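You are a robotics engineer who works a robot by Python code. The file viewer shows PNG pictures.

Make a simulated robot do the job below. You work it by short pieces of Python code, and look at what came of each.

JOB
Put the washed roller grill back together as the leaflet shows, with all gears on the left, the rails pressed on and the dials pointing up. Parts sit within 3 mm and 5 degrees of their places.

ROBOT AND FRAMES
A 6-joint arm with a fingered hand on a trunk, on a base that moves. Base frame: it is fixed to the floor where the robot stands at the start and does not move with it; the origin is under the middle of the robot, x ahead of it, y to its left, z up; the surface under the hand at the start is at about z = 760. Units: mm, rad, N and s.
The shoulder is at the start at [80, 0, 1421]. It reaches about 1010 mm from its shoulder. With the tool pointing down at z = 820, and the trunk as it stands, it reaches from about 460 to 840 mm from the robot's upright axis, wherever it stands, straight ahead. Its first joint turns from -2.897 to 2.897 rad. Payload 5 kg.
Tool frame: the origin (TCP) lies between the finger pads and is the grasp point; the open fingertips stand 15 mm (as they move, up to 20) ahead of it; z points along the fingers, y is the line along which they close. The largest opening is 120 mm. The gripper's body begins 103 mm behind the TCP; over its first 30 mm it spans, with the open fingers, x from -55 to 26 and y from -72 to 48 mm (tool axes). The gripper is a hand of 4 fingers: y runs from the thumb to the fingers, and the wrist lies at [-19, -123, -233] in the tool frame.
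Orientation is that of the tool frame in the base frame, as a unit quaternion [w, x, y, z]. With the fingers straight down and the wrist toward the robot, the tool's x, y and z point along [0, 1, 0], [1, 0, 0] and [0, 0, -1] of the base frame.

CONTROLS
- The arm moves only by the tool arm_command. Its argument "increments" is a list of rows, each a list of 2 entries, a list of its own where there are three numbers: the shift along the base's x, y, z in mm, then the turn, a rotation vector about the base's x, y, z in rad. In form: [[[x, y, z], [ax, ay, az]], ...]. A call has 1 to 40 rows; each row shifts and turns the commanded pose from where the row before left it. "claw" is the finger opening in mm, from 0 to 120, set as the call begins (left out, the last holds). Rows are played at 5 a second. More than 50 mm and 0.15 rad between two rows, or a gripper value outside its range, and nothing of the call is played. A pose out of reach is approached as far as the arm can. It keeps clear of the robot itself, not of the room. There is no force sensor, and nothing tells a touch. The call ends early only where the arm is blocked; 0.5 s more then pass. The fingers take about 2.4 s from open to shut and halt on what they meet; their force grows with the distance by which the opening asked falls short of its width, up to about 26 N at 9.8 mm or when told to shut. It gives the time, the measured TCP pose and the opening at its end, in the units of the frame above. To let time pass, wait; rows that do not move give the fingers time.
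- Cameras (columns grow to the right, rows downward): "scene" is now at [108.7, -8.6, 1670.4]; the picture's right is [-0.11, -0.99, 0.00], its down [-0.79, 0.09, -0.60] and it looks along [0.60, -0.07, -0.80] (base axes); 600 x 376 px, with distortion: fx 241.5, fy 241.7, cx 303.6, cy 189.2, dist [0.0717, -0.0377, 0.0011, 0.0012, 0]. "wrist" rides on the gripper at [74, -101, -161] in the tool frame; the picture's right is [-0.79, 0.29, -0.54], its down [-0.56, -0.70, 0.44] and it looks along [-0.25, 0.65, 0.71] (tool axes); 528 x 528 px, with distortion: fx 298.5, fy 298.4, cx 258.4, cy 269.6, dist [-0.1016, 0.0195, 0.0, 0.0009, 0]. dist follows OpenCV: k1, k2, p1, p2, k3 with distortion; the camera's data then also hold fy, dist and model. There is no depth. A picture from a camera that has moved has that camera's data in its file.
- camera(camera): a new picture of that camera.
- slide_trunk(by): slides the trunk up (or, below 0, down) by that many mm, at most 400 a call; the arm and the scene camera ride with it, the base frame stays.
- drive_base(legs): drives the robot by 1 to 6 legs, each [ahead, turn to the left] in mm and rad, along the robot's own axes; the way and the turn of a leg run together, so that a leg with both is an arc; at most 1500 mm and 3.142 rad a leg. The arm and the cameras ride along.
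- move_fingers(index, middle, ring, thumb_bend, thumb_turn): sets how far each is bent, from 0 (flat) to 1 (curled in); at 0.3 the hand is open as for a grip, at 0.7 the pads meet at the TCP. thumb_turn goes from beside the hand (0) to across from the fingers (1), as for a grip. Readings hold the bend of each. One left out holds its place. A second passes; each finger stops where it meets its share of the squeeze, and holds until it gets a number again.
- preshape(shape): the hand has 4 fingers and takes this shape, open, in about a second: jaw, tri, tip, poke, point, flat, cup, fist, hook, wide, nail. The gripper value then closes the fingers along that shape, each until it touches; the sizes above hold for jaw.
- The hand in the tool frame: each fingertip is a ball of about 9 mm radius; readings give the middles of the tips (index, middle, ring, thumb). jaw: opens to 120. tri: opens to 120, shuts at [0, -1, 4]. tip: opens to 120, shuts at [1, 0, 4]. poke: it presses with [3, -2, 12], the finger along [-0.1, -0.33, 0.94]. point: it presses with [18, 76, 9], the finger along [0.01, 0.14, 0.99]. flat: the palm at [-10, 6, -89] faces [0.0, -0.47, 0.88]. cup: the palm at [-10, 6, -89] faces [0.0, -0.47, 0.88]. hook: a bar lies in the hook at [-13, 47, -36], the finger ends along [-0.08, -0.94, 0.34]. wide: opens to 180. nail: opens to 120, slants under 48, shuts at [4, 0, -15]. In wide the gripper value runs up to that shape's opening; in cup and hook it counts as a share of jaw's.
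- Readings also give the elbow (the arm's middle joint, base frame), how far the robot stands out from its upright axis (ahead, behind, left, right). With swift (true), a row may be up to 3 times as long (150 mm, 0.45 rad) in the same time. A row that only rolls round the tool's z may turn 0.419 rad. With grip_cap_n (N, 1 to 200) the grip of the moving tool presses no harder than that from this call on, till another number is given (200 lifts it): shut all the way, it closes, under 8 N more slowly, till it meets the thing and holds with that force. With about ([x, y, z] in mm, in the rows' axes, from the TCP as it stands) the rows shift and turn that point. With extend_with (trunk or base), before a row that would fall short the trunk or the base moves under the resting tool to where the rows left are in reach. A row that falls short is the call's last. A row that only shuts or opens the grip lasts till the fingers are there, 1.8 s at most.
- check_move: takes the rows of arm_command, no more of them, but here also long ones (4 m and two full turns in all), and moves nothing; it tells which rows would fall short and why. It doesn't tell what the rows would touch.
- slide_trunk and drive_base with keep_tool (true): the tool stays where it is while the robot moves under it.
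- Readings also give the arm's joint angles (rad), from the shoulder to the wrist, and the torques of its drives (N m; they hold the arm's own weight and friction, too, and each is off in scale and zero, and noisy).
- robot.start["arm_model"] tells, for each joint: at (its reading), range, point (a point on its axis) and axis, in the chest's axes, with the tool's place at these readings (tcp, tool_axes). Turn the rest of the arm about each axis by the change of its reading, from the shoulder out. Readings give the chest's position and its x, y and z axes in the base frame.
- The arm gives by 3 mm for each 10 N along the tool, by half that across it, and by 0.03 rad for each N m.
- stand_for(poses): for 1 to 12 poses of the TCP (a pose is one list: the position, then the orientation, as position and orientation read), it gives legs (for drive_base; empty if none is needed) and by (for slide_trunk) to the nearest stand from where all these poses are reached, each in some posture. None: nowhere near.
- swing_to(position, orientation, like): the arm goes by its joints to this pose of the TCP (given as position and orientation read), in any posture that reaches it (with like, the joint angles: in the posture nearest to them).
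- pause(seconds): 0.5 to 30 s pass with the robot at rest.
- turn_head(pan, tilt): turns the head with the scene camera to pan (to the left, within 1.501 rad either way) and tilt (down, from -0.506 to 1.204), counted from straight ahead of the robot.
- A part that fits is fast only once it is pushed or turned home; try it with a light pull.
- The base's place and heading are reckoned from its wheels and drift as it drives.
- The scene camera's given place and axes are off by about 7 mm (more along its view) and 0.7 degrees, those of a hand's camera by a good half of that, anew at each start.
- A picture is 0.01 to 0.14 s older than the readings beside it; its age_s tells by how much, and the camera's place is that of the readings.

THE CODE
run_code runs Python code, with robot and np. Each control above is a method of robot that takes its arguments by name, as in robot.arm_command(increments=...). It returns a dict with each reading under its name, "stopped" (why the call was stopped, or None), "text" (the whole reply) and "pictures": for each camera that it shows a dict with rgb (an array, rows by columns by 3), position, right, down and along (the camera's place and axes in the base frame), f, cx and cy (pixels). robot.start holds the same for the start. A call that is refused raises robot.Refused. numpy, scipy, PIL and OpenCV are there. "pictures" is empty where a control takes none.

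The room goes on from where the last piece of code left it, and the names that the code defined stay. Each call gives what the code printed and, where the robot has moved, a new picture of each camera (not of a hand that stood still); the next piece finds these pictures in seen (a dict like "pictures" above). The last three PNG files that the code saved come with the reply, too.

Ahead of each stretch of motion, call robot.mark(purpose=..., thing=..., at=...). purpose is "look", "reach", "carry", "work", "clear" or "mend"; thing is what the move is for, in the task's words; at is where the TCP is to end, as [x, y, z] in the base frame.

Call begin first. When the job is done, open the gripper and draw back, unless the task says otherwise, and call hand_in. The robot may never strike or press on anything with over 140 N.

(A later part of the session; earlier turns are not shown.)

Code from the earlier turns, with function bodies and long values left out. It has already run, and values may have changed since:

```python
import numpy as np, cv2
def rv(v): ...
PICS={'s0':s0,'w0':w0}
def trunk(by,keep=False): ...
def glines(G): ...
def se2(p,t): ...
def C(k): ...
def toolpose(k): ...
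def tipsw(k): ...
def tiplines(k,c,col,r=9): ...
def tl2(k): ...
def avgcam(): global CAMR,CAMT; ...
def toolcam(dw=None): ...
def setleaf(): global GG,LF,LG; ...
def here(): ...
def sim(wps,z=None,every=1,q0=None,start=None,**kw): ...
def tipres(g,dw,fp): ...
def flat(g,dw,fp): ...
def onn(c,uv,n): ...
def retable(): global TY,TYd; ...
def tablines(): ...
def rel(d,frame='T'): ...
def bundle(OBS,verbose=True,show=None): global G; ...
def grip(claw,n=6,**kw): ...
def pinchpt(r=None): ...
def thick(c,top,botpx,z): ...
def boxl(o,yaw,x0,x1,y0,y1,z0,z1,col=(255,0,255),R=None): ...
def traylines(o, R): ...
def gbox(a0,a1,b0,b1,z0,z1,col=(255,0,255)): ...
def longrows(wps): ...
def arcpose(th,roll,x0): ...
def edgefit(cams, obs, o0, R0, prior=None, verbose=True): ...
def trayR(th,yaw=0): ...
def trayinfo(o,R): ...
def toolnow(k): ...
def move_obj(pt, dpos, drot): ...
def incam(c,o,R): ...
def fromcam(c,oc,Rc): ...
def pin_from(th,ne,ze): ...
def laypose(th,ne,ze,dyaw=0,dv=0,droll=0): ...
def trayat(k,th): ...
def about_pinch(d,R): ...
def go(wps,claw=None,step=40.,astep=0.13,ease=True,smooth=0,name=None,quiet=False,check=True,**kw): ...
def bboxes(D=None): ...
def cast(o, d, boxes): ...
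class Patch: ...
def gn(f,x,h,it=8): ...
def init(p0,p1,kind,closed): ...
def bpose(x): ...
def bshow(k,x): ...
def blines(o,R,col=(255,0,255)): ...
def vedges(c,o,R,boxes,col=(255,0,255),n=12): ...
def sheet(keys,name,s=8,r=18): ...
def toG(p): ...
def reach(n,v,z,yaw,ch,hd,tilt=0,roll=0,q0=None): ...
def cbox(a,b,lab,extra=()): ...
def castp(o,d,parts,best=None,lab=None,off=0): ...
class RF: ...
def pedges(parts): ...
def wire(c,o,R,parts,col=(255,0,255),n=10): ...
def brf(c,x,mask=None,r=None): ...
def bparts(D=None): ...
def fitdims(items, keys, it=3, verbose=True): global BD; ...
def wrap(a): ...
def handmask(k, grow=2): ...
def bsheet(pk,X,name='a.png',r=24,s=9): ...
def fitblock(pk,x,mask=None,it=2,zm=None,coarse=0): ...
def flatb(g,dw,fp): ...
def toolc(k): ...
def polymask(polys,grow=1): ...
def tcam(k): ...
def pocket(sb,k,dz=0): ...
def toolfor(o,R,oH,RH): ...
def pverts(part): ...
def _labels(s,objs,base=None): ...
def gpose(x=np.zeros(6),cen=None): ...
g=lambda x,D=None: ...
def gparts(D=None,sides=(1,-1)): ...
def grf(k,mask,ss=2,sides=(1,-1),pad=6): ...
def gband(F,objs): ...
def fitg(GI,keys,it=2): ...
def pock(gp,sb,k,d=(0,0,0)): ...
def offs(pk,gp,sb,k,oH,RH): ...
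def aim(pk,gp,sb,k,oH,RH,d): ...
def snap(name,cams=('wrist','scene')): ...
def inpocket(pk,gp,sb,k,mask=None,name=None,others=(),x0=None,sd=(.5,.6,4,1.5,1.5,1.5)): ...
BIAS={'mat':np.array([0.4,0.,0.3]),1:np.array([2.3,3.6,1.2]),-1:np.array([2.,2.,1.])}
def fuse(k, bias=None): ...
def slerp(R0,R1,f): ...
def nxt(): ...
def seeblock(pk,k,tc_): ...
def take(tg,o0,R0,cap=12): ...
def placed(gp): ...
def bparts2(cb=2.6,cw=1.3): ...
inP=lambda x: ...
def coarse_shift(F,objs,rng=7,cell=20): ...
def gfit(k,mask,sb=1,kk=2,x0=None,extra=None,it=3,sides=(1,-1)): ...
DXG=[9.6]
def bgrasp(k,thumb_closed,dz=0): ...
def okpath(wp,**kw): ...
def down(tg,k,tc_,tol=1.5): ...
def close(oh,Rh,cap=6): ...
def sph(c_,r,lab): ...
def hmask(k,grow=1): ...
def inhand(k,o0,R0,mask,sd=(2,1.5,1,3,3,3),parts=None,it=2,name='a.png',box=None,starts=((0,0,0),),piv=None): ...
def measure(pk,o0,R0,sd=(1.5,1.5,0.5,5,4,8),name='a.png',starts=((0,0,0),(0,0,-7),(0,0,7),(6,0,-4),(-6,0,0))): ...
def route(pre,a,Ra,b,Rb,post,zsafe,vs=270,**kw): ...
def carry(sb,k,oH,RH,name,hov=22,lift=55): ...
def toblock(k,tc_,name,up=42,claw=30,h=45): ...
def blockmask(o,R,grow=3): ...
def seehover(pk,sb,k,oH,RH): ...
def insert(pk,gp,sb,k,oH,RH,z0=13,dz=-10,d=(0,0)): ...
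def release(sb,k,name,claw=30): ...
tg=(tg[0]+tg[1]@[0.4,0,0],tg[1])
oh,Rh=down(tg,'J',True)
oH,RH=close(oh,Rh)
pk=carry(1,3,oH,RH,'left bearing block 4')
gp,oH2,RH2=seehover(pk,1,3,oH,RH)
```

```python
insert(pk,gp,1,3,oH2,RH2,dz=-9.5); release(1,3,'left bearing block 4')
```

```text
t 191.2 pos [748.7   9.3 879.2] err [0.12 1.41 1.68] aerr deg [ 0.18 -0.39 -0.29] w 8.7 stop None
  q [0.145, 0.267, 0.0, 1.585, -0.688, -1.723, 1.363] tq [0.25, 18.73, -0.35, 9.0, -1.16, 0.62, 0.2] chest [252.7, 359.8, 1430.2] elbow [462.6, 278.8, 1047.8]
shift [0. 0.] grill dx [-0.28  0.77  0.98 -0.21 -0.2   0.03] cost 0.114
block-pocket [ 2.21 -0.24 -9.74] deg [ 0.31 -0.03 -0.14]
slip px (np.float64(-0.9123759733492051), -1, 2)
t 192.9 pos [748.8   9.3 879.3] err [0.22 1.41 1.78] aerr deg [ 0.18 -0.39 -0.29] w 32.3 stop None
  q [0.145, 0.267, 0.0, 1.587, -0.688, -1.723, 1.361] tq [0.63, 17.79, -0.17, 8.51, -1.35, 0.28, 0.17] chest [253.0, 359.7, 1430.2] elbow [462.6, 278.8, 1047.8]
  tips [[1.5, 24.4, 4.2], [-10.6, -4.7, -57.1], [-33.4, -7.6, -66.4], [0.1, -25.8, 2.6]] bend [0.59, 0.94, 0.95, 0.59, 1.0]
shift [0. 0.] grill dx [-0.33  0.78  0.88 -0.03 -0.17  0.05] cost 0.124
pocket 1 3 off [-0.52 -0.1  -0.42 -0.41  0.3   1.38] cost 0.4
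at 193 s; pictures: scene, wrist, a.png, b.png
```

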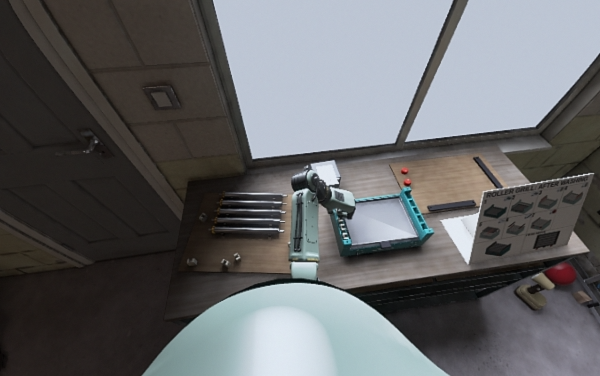

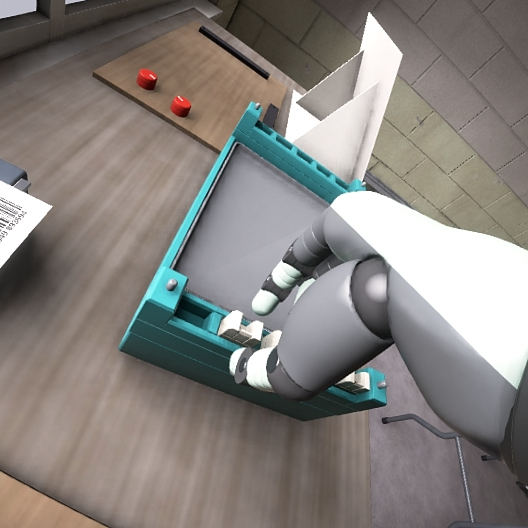

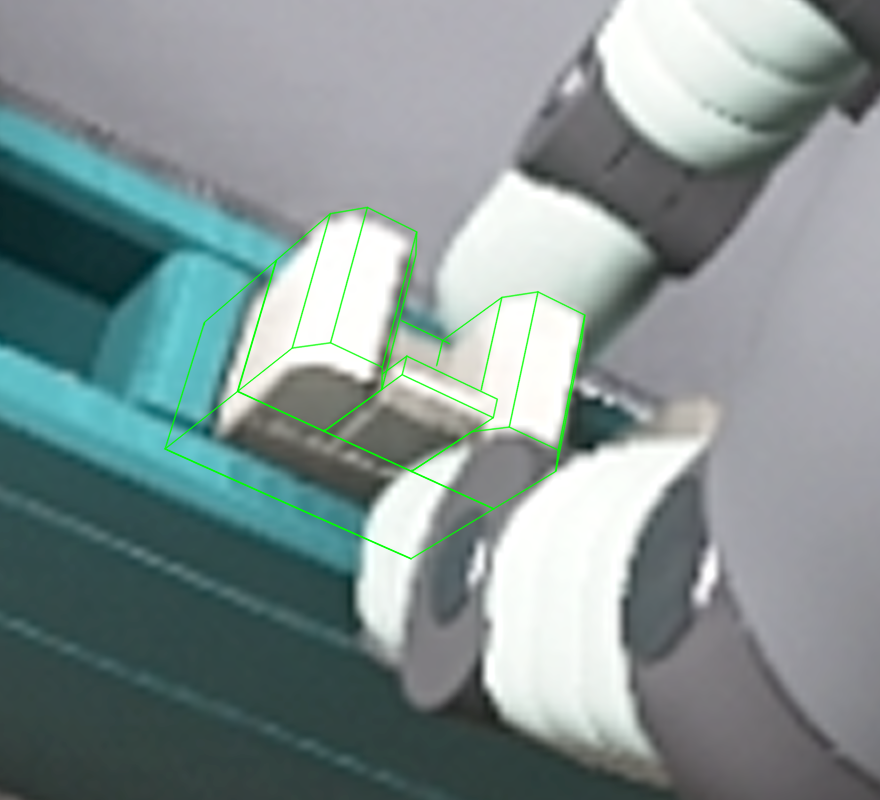

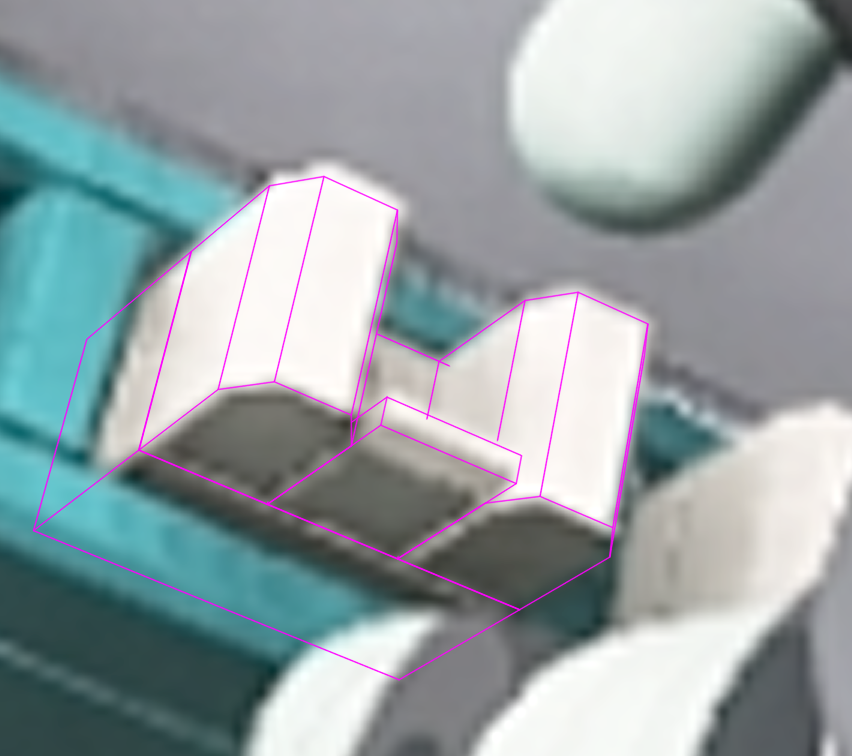

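```python
BIAS[1]=np.array([1.9,0.4,1.8]); BIAS['mat']=np.array([1.0,1.0,1.4])
pk=toblock('G',True,'left bearing block 5',claw=28); tg=seeblock(pk,'G',True)
```

```text
bow 0
t 196.6 pos [815.6 573.5 842. ] err [-1.26  3.1   2.3 ] aerr deg [-0.09  0.5  -0.52] w 28.3 stop None
  q [-0.88, 0.162, 0.0, 1.637, -0.494, -1.393, 0.881] tq [0.96, 15.85, -0.21, 9.55, -0.92, 0.88, 0.18] chest [253.0, 359.9, 1430.2] elbow [416.9, 398.7, 1035.6]
G moved [ 0.77 -2.46] -0.3 cost 0.31
tool-cmd [-0.84  1.67  2.3 ]
at 197 s; pictures: scene, wrist, a.png
```

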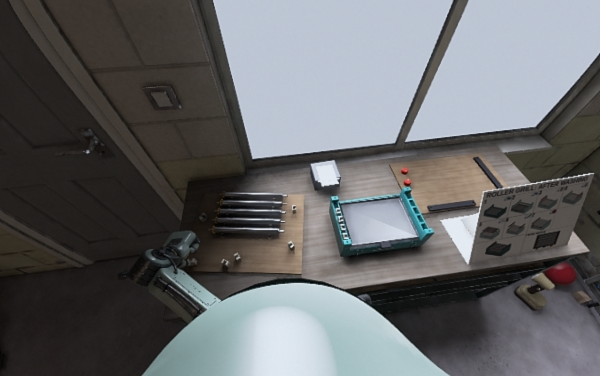

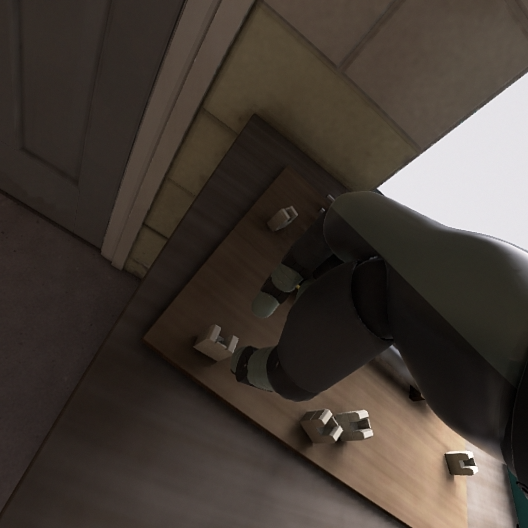

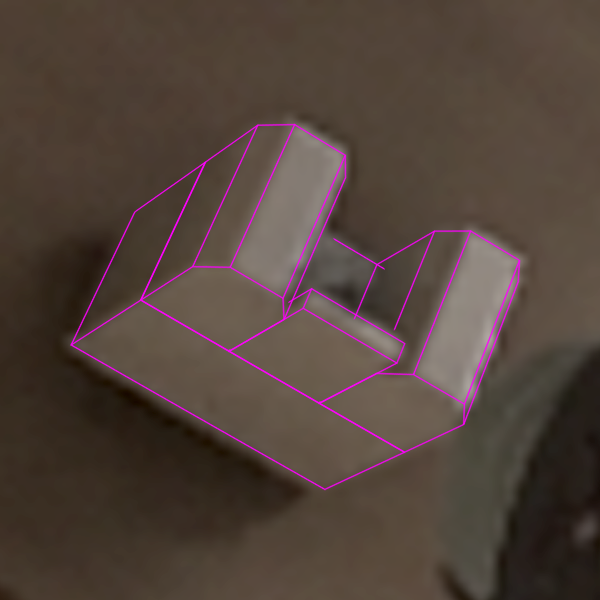

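```python
oh,Rh=down(tg,'G',True,tol=1.7); oH,RH=close(oh,Rh)
```

```text
block in tool [10.2 -0.3 26.6] err [ 1.  -0.5 -0.6] cost 0.14 tool-cmd [-0.3  1.7  1.7] tips [0.6, 22.7, 4.9] [-0.2, -24.3, 3.4]
t 199.1 pos [818.3 569.2 795.9] err [-0.55  2.04  2.1 ] aerr deg [-0.02  0.41 -0.52] w 11.5 stop None
  q [-0.867, 0.155, 0.0, 1.513, -0.506, -1.271, 0.939] tq [0.74, 15.76, 0.03, 9.2, -1.04, 0.81, 0.22] chest [253.1, 360.0, 1430.2] elbow [415.0, 394.4, 1033.5]
  tips [[1.9, 11.4, 4.4], [-11.7, -4.4, -58.4], [-33.2, -7.8, -67.3], [0.1, -16.5, 2.8]] bend [0.68, 0.94, 0.96, 0.65, 1.0]
starts [101. 109. 120. 105. 103.] [[0.0, -1.0, -3.0], [1.0, -0.0, -3.0], [3.0, -1.0, -3.0], [-0.0, -1.0, -3.0], [0.0, -0.0, -3.0]]
dx [ 0.31  0.07 -0.32  0.12 -0.78 -3.25] cost 0.08 bottom [10.18 -0.83 26.41]
in hand deg [-0.3 -0.6 -3.5] index [ -9.2 -11.8  21.9] thumb [-9.3 16.1 23.6]
at 199 s; pictures: scene, wrist, a.png
```

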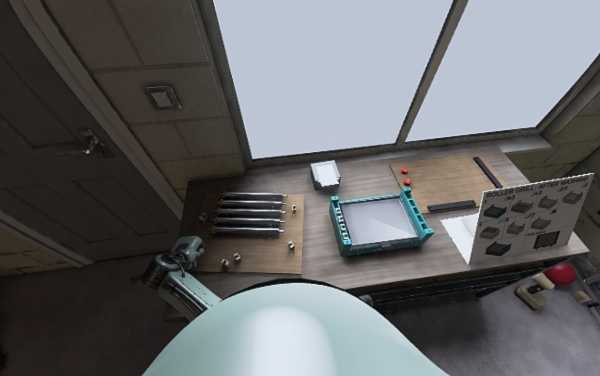

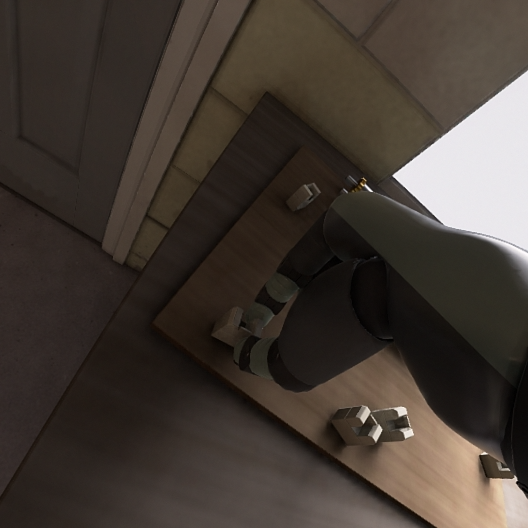

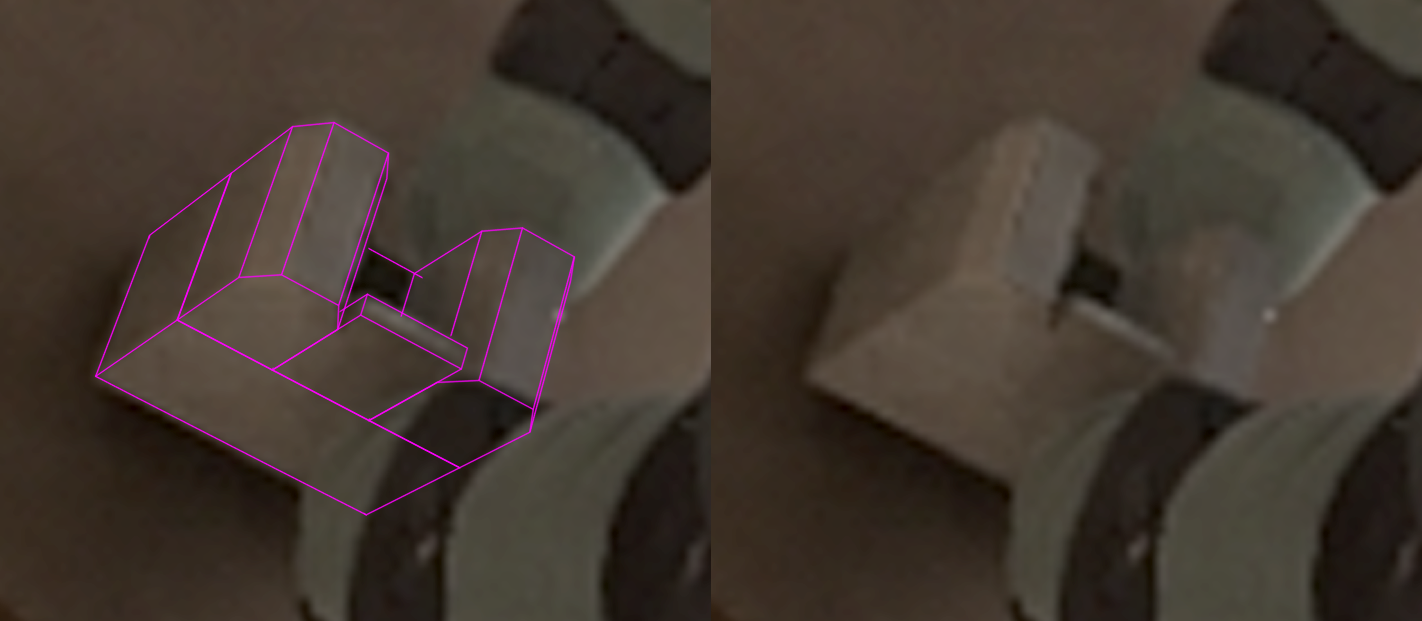

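```python
def settle(o,R,deg=-2.7):
    Q=rv([0,0,np.radians(deg)]); c_=np.array([1,0,4.2]); return c_+Q@(o-c_),Q@R
oH,RH=settle(oH,RH)
pk=carry(1,4,oH,RH,'left bearing block 5',hov=23); gp,oH2,RH2=seehover(pk,1,4,oH,RH)
```

```text
bow 0
t 202.8 pos [780.7  -2.6 913.2] err [-0.61 -0.33  3.44] aerr deg [ 0.44 -0.03 -0.25] w 8.9 stop None
  q [0.161, 0.386, 0.0, 1.531, -0.649, -1.794, 1.306] tq [0.13, 19.65, -0.05, 8.53, -1.4, 0.45, 0.18] chest [252.8, 359.8, 1430.2] elbow [498.7, 257.4, 1069.0]
starts [1185. 1179. 1169. 1181. 1173. 1178.] [[4.0, -1.0, 0.0], [4.0, -1.0, 1.0], [4.0, -1.0, 0.0], [4.0, -2.0, 0.0], [4.0, -1.0, 0.0], [4.0, -1.0, 0.0]]
dx [ 0.68  0.51 -0.12  3.89 -1.47  0.27] cost 0.71 bottom [10.25 -2.22 26.38]
in hand deg [ 3.6 -1.8 -6. ] index [-10.4 -11.2  22.5] thumb [-9.3 16.8 22.3]
shift [1. 1.] grill dx [-0.91  0.91 -0.02 -0.    0.08  0.11] cost 0.164
block-pocket [-0.69 -1.34 24.78] deg [ 4.44  1.03 -0.42]
bias [ 0.5  -1.77  3.55]
at 203 s; pictures: scene, wrist, a.png, b.png
```

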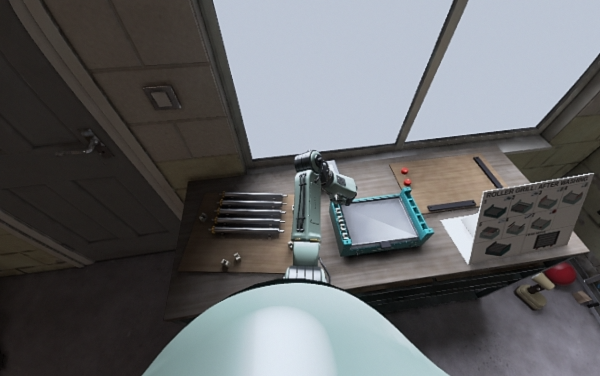

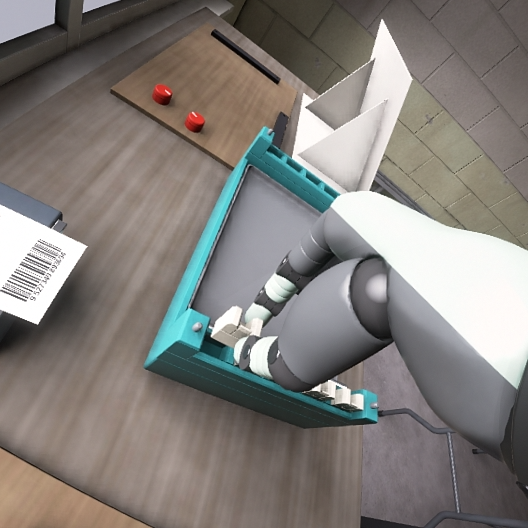

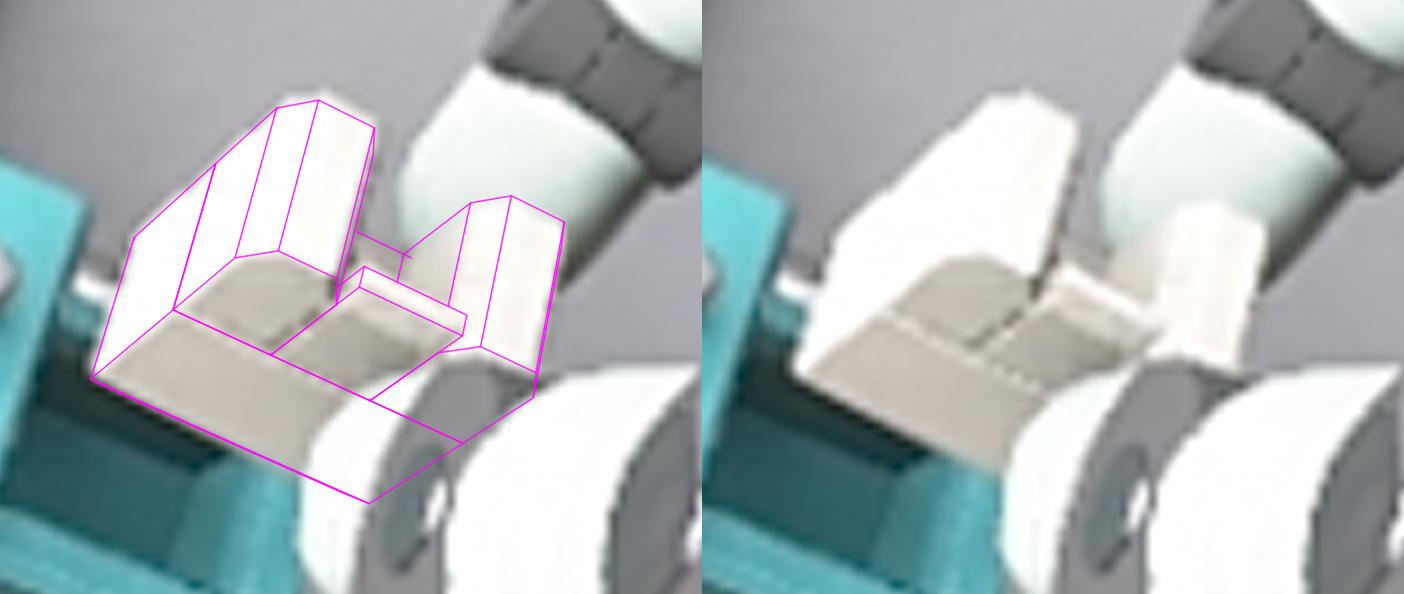

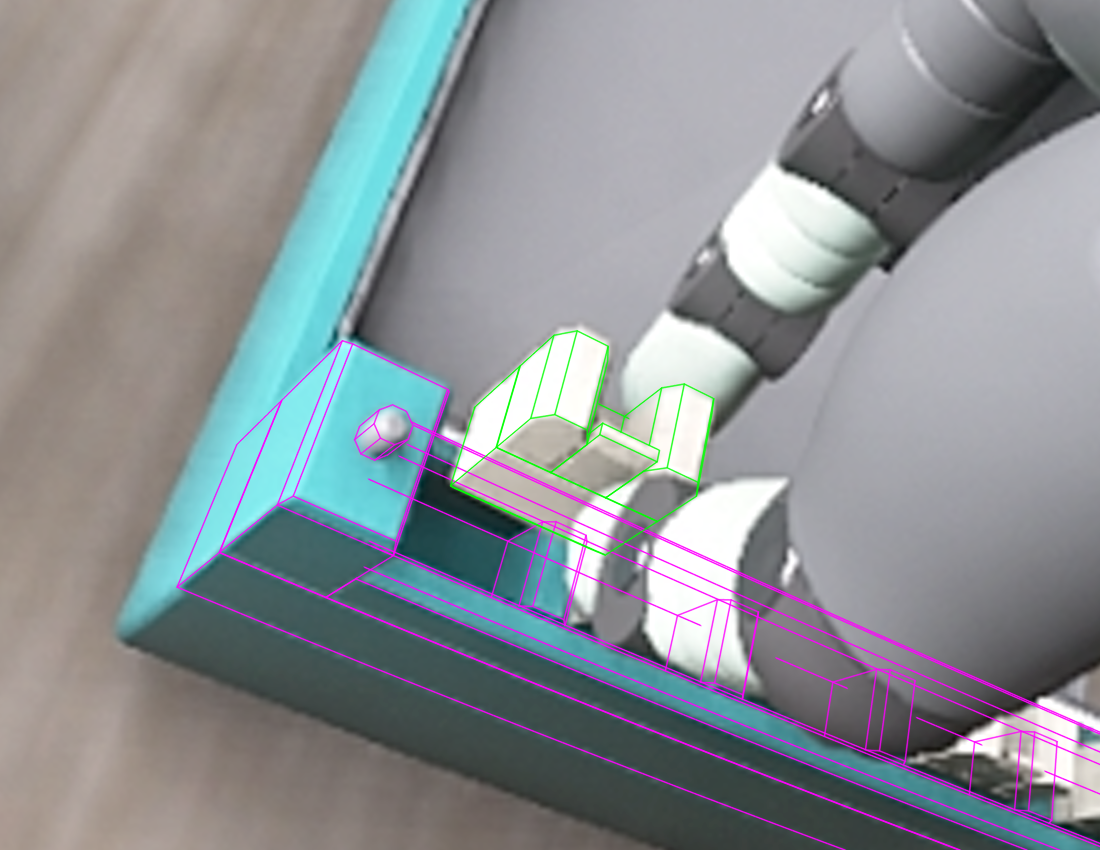

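```python
def blend(pk,gp,sb,k,w=0.5):
    pt,Rt=toolc(pk); b=(pt-PICS[pk]['cmd'][0])-(pock(gp,sb,k)[0]-pocket(sb,k)[0]); return -w*(gp[1].T@(BIAS[sb]-b))
def lower(pk,gp,sb,k,oH,RH,d=(0,0),z0=19,z1=7):
    e=blend(pk,gp,sb,k)+[*d,0]; n=nxt(); go([aim(pk,gp,sb,k,oH,RH,e+[0,0,z0]),aim(pk,gp,sb,k,oH,RH,e+[0,0,z1])],step=9,name=n); return 'w'+n
pk=lower(pk,gp,1,4,oH2,RH2,d=(-0.6,0),z0=21); gp,oH2,RH2=seehover(pk,1,4,oH2,RH2)
```

```text
t 203.9 pos [781.1   2.  895.4] err [0.11 2.07 2.72] aerr deg [ 0.09 -0.16 -0.13] w 8.9 stop None
  q [0.12, 0.344, 0.0, 1.508, -0.719, -1.723, 1.372] tq [0.63, 18.88, -0.41, 8.79, -1.35, 0.18, 0.16] chest [253.0, 360.1, 1430.2] elbow [488.0, 271.6, 1061.9]
starts [1347. 1357. 1407. 1351. 1360. 1357.] [[-0.0, -1.0, -0.0], [0.0, -0.0, -1.0], [-0.0, -0.0, -1.0], [0.0, -0.0, -1.0], [0.0, -1.0, -0.0], [-0.0, -1.0, -0.0]]
dx [-0.12  0.22 -0.03 -0.09 -0.61 -0.45] cost 0.85 bottom [ 9.87 -2.04 26.45]
in hand deg [ 3.6 -2.5 -6.4] index [-10.3 -11.   22.4] thumb [-9.  16.9 22.3]
shift [1. 2.] grill dx [-1.11  1.25  0.06 -0.06 -0.06  0.  ] cost 0.167
block-pocket [-1.81 -0.17  7.14] deg [-0.3   0.59  0.51]
bias [ 0.33 -0.34  2.85]
at 204 s; pictures: scene, wrist, a.png, b.png
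```

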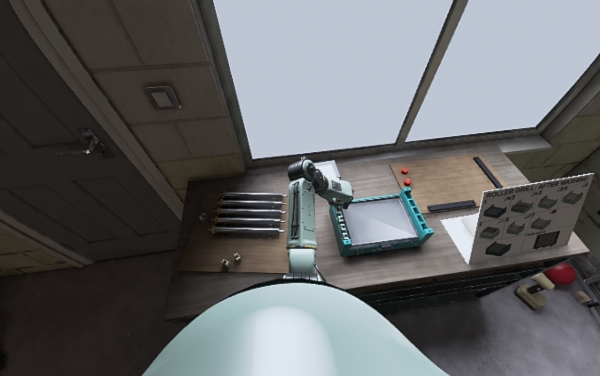

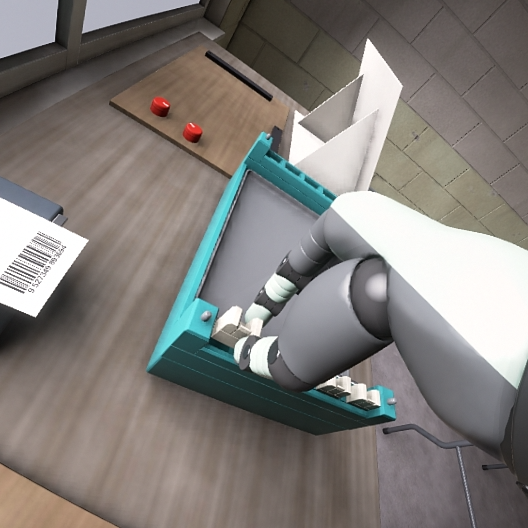

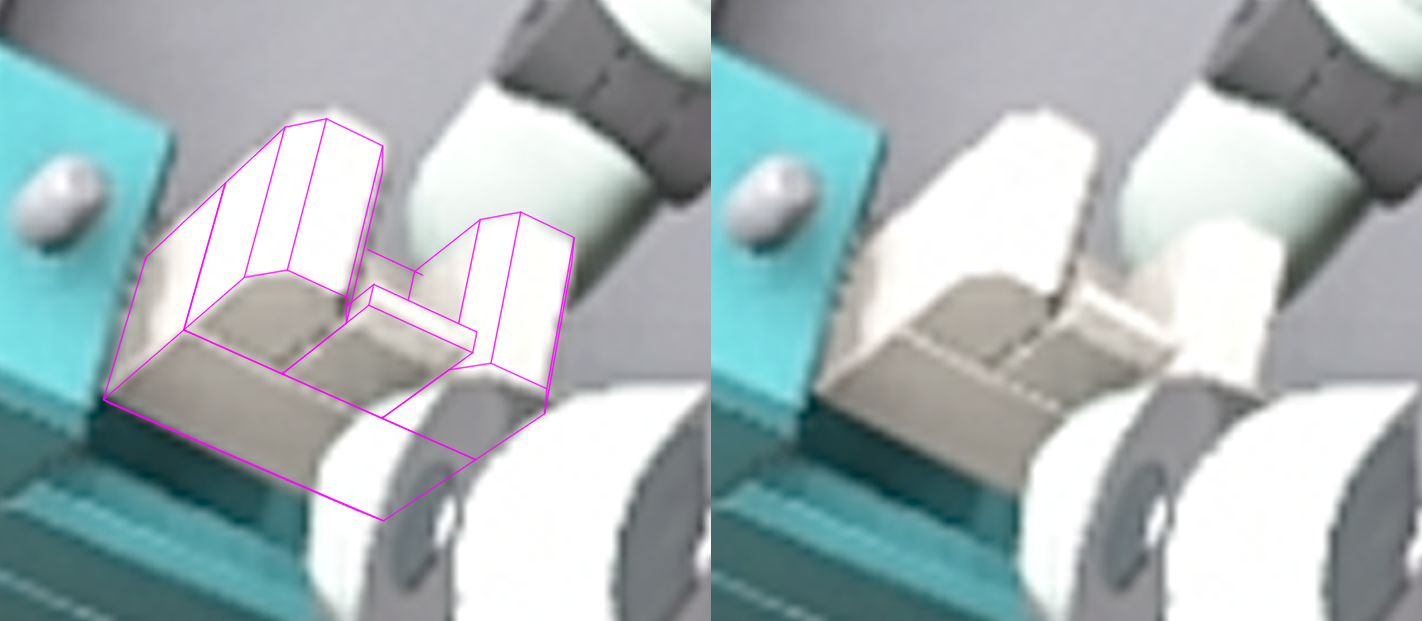

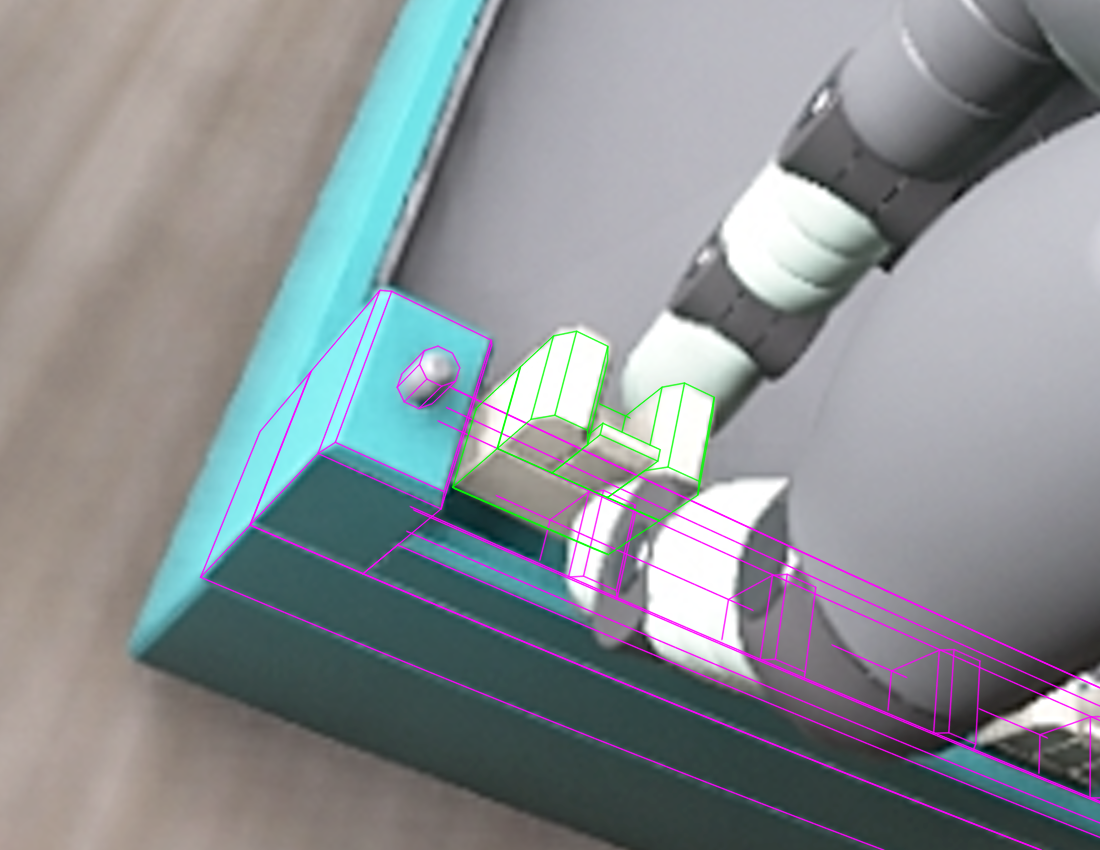

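```python
insert(pk,gp,1,4,oH2,RH2,z0=4,dz=-9.5,d=(-0.7,0)); release(1,4,'left bearing block 5')
```

```text
t 204.6 pos [782.7   1.1 879. ] err [0.84 1.27 3.06] aerr deg [ 0.07 -0.13  0.07] w 8.9 stop None
  q [0.122, 0.339, 0.0, 1.471, -0.709, -1.688, 1.414] tq [-0.19, 18.27, -0.14, 7.92, -0.95, 0.23, 0.18] chest [252.2, 358.0, 1431.5] elbow [485.9, 270.0, 1060.7]
shift [1. 1.] grill dx [-1.26  0.26 -0.43 -0.17 -0.13 -0.03] cost 0.124
block-pocket [-0.48  0.15 -9.49] deg [ 0.26  0.06 -0.02]
slip px (np.float64(-0.8713311785147982), 0, 0)
t 206.1 pos [783.1   1.8 879.6] err [1.24 1.97 3.66] aerr deg [ 0.29 -0.17  0.07] w 32.1 stop None
  q [0.122, 0.339, 0.0, 1.471, -0.707, -1.689, 1.414] tq [0.66, 19.34, -0.44, 8.88, -1.43, 0.28, 0.23] chest [252.3, 358.4, 1431.4] elbow [488.5, 271.8, 1063.2]
  tips [[0.7, 24.9, 4.3], [-11.8, -3.6, -57.3], [-33.1, -8.3, -67.5], [0.3, -26.1, 2.9]] bend [0.59, 0.94, 0.96, 0.59, 1.0]
shift [1. 2.] grill dx [-0.68  1.42  0.29 -0.01 -0.07  0.04] cost 0.166
pocket 1 4 off [ 0.61  0.31  1.41 -0.1  -1.05  0.36] cost 0.36
at 206 s; pictures: scene, wrist, a.png, b.png
```

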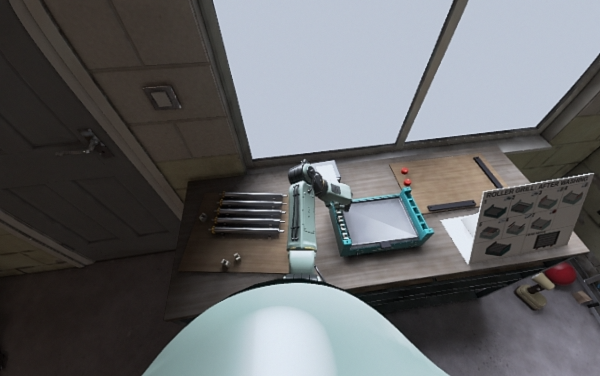

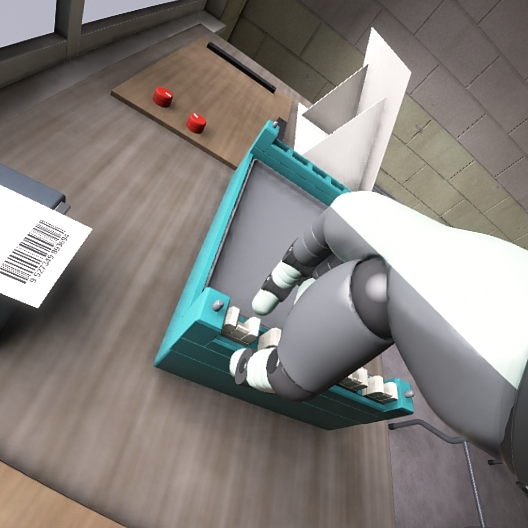

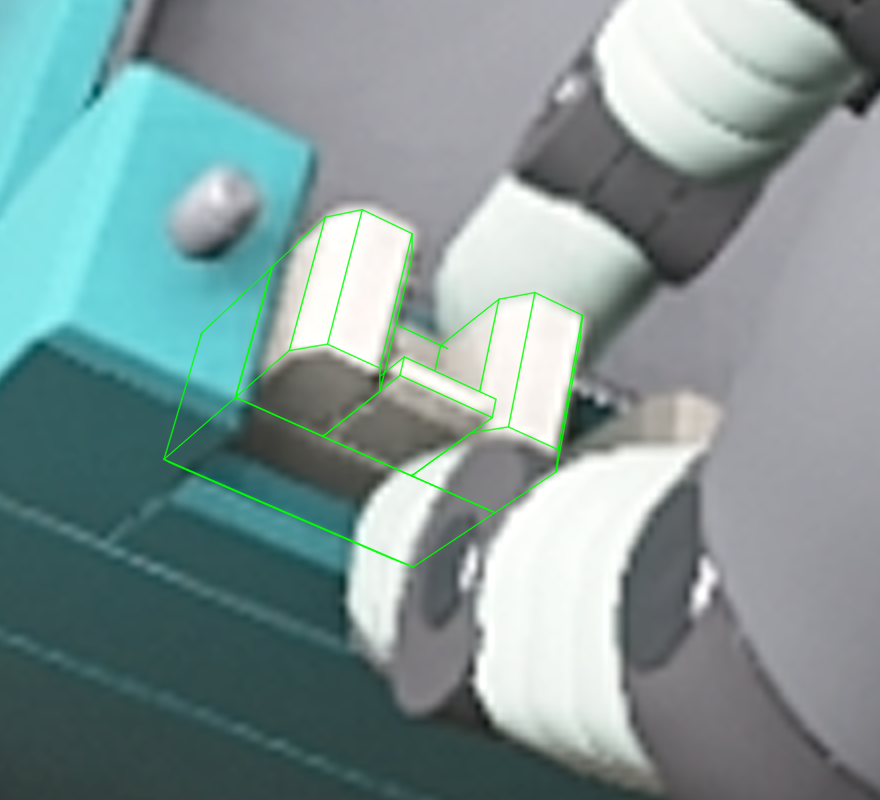

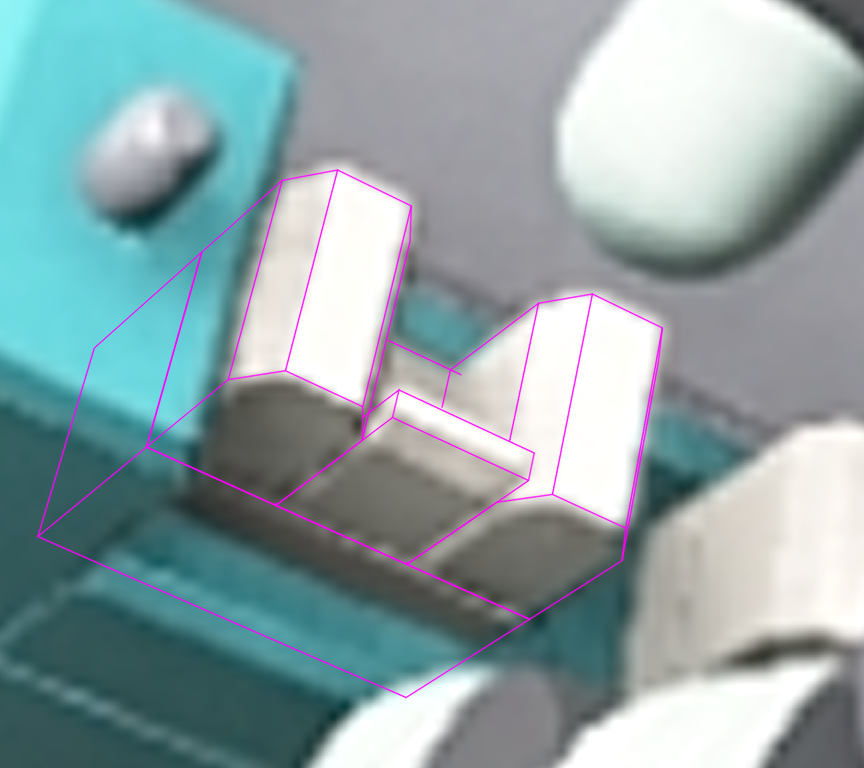

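```python
DXG[0]=8.8
pk=toblock('B',False,'right bearing block 1',claw=28); tg=seeblock(pk,'B',False)
```

```text
bow 0
t 208.2 pos [724.9 218.8 841.7] err [0.18 4.7  2.  ] aerr deg [ 0.34  0.03 -0.41] w 28.2 stop None
  q [-0.26, -0.058, 0.0, 1.892, -0.627, -1.663, 1.251] tq [1.18, 9.37, -0.33, 8.85, -1.18, 0.4, 0.17] chest [252.5, 358.5, 1431.4] elbow [345.5, 337.6, 1021.7]
B moved [-0.74 -2.11] -0.5 cost 1.41
tool-cmd [0.74 3.46 1.71]
at 208 s; pictures: scene, wrist, a.png
```

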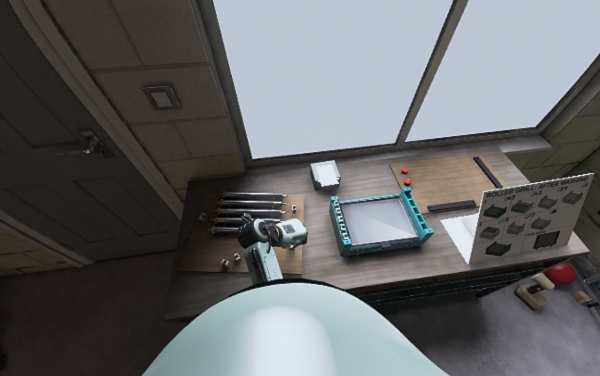

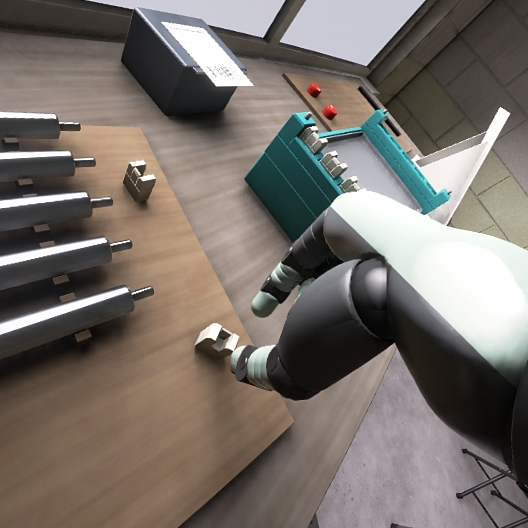

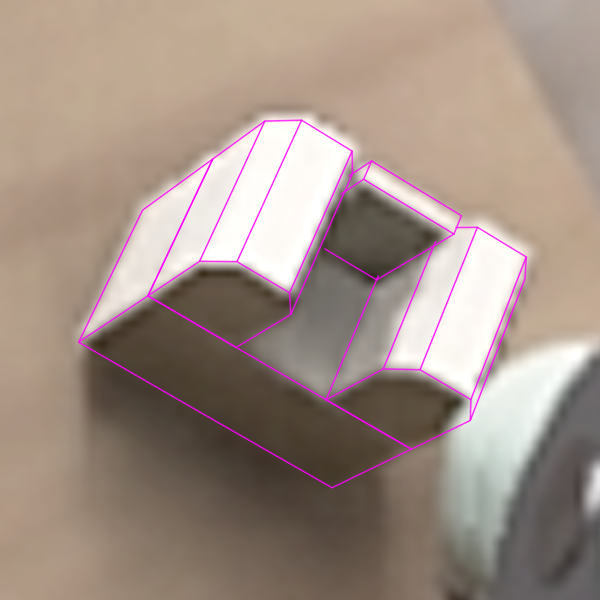

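```python
oh,Rh=down(tg,'B',False,tol=1.7); oH,RH=close(oh,Rh)
```

```text
block in tool [ 9.2 -0.5 27.9] err [ 0.4 -0.7  0.7] cost 1.29 tool-cmd [0.8 1.9 2.4] tips [0.3, 23.0, 6.0] [0.8, -23.9, 3.4]
t 210.6 pos [725.  212.2 797.2] err [1.24 2.42 2.81] aerr deg [ 0.47 -0.07 -0.54] w 11.2 stop None
  q [-0.246, -0.07, 0.0, 1.777, -0.62, -1.552, 1.314] tq [0.55, 9.82, -0.19, 8.58, -1.28, 0.38, 0.28] chest [252.3, 358.5, 1431.4] elbow [337.3, 337.2, 1024.4]
  tips [[1.9, 13.2, 5.3], [-10.2, -3.9, -57.4], [-33.5, -8.9, -67.4], [0.3, -16.6, 3.6]] bend [0.67, 0.94, 0.96, 0.65, 1.0]
starts [ 908. 1408.  914.  943.  906.] [[1.0, -1.0, -4.0], [1.0, 0.0, -0.0], [2.0, -1.0, -4.0], [2.0, -1.0, -4.0], [1.0, -0.0, -4.0]]
dx [ 0.1   1.97  0.6   1.02 -0.6  -4.08] cost 0.67 bottom [ 8.98  0.52 28.58]
in hand deg [ 0.6 -0.7 -4.5] index [ 8.3 11.8 23.3] thumb [  7.6 -18.   24.7]
at 211 s; pictures: scene, wrist, a.png
```

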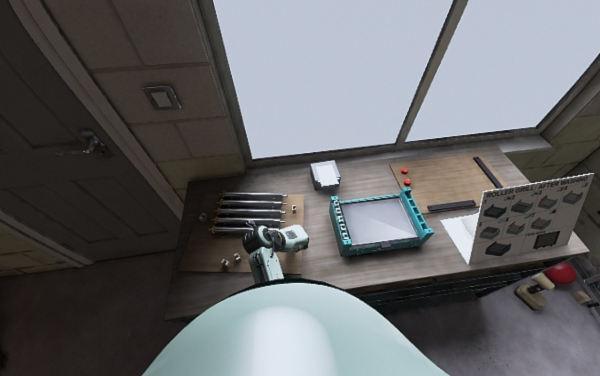

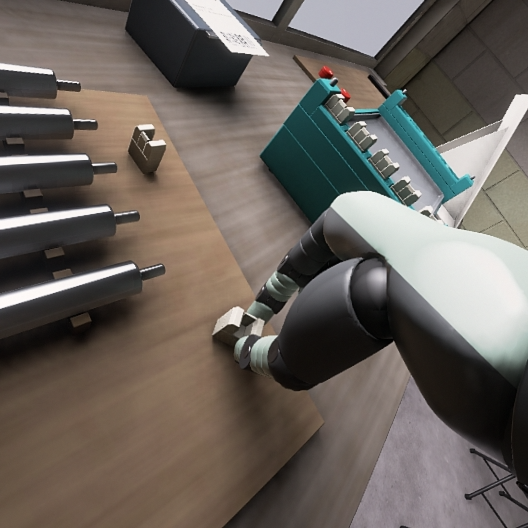

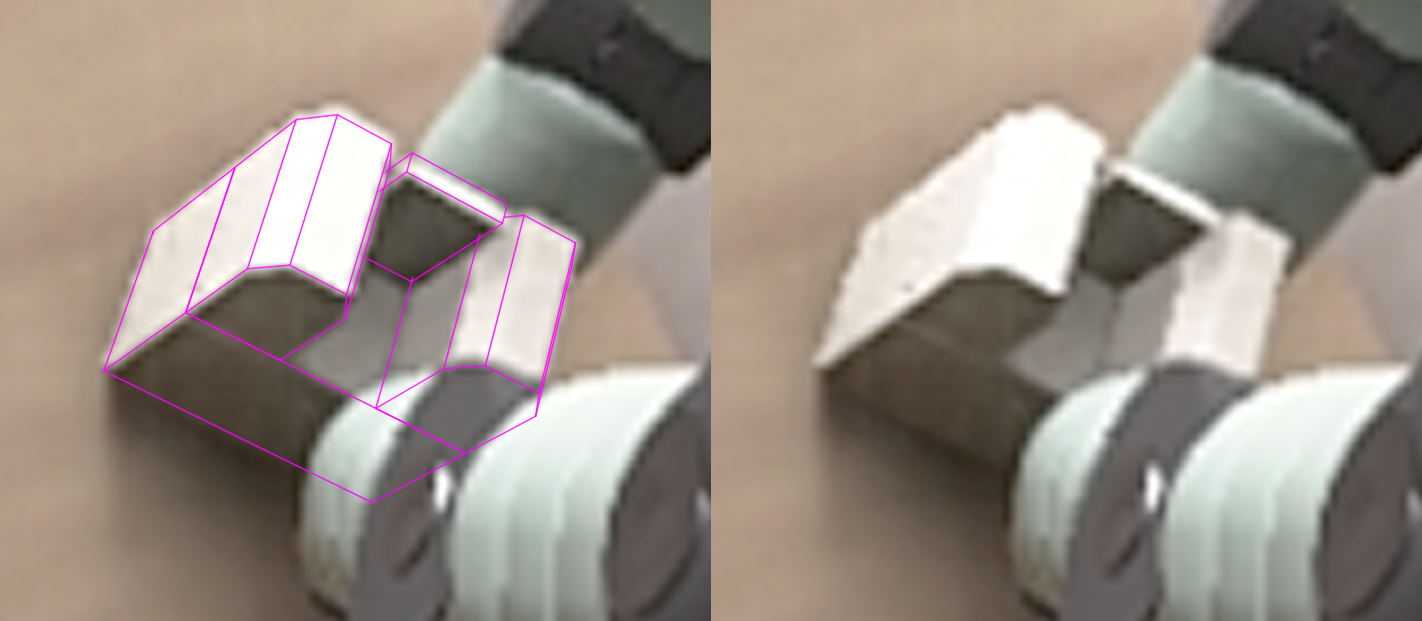

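```python
oH=oH-0.8*np.array([-0.36,0.55,1]); oH,RH=settle(oH,RH,-2)
BIAS[-1]=np.array([1.0,0.,2.5])
pk=carry(-1,1,oH,RH,'right bearing block 1'); gp,oH2,RH2=seehover(pk,-1,1,oH,RH)
```

```text
bow 0
t 214.1 pos [ 606.7 -264.8  913.5] err [0.69 2.8  4.08] aerr deg [ 0.53 -0.19 -0.2 ] w 9.3 stop None
  q [0.738, 0.497, 0.0, 1.344, -0.497, -1.426, 0.888] tq [1.09, 23.23, -0.22, 9.32, -1.13, 0.83, 0.25] chest [252.2, 358.5, 1431.4] elbow [454.1, 143.0, 1093.8]
starts [826. 843. 826. 879. 821. 832.] [[2.0, -1.0, 3.0], [2.0, -1.0, 3.0], [2.0, -1.0, 3.0], [3.0, -1.0, 3.0], [2.0, -1.0, 3.0], [1.0, -1.0, 3.0]]
dx [ 0.44 -0.31  0.34  1.8  -1.26  2.85] cost 0.57 bottom [ 9.21 -0.86 28.28]
in hand deg [ 2.5 -1.8 -3.6] index [ 8.9 11.9 23.5] thumb [  8.6 -17.3  23.7]
shift [0. 3.] grill dx [-1.64  2.69  0.15  0.05 -0.18 -0.19] cost 0.101
block-pocket [ 0.27  1.36 23.3 ] deg [ 2.49  1.38 -2.82]
bias [1.36 0.35 4.34]
at 214 s; pictures: scene, wrist, a.png, b.png
```

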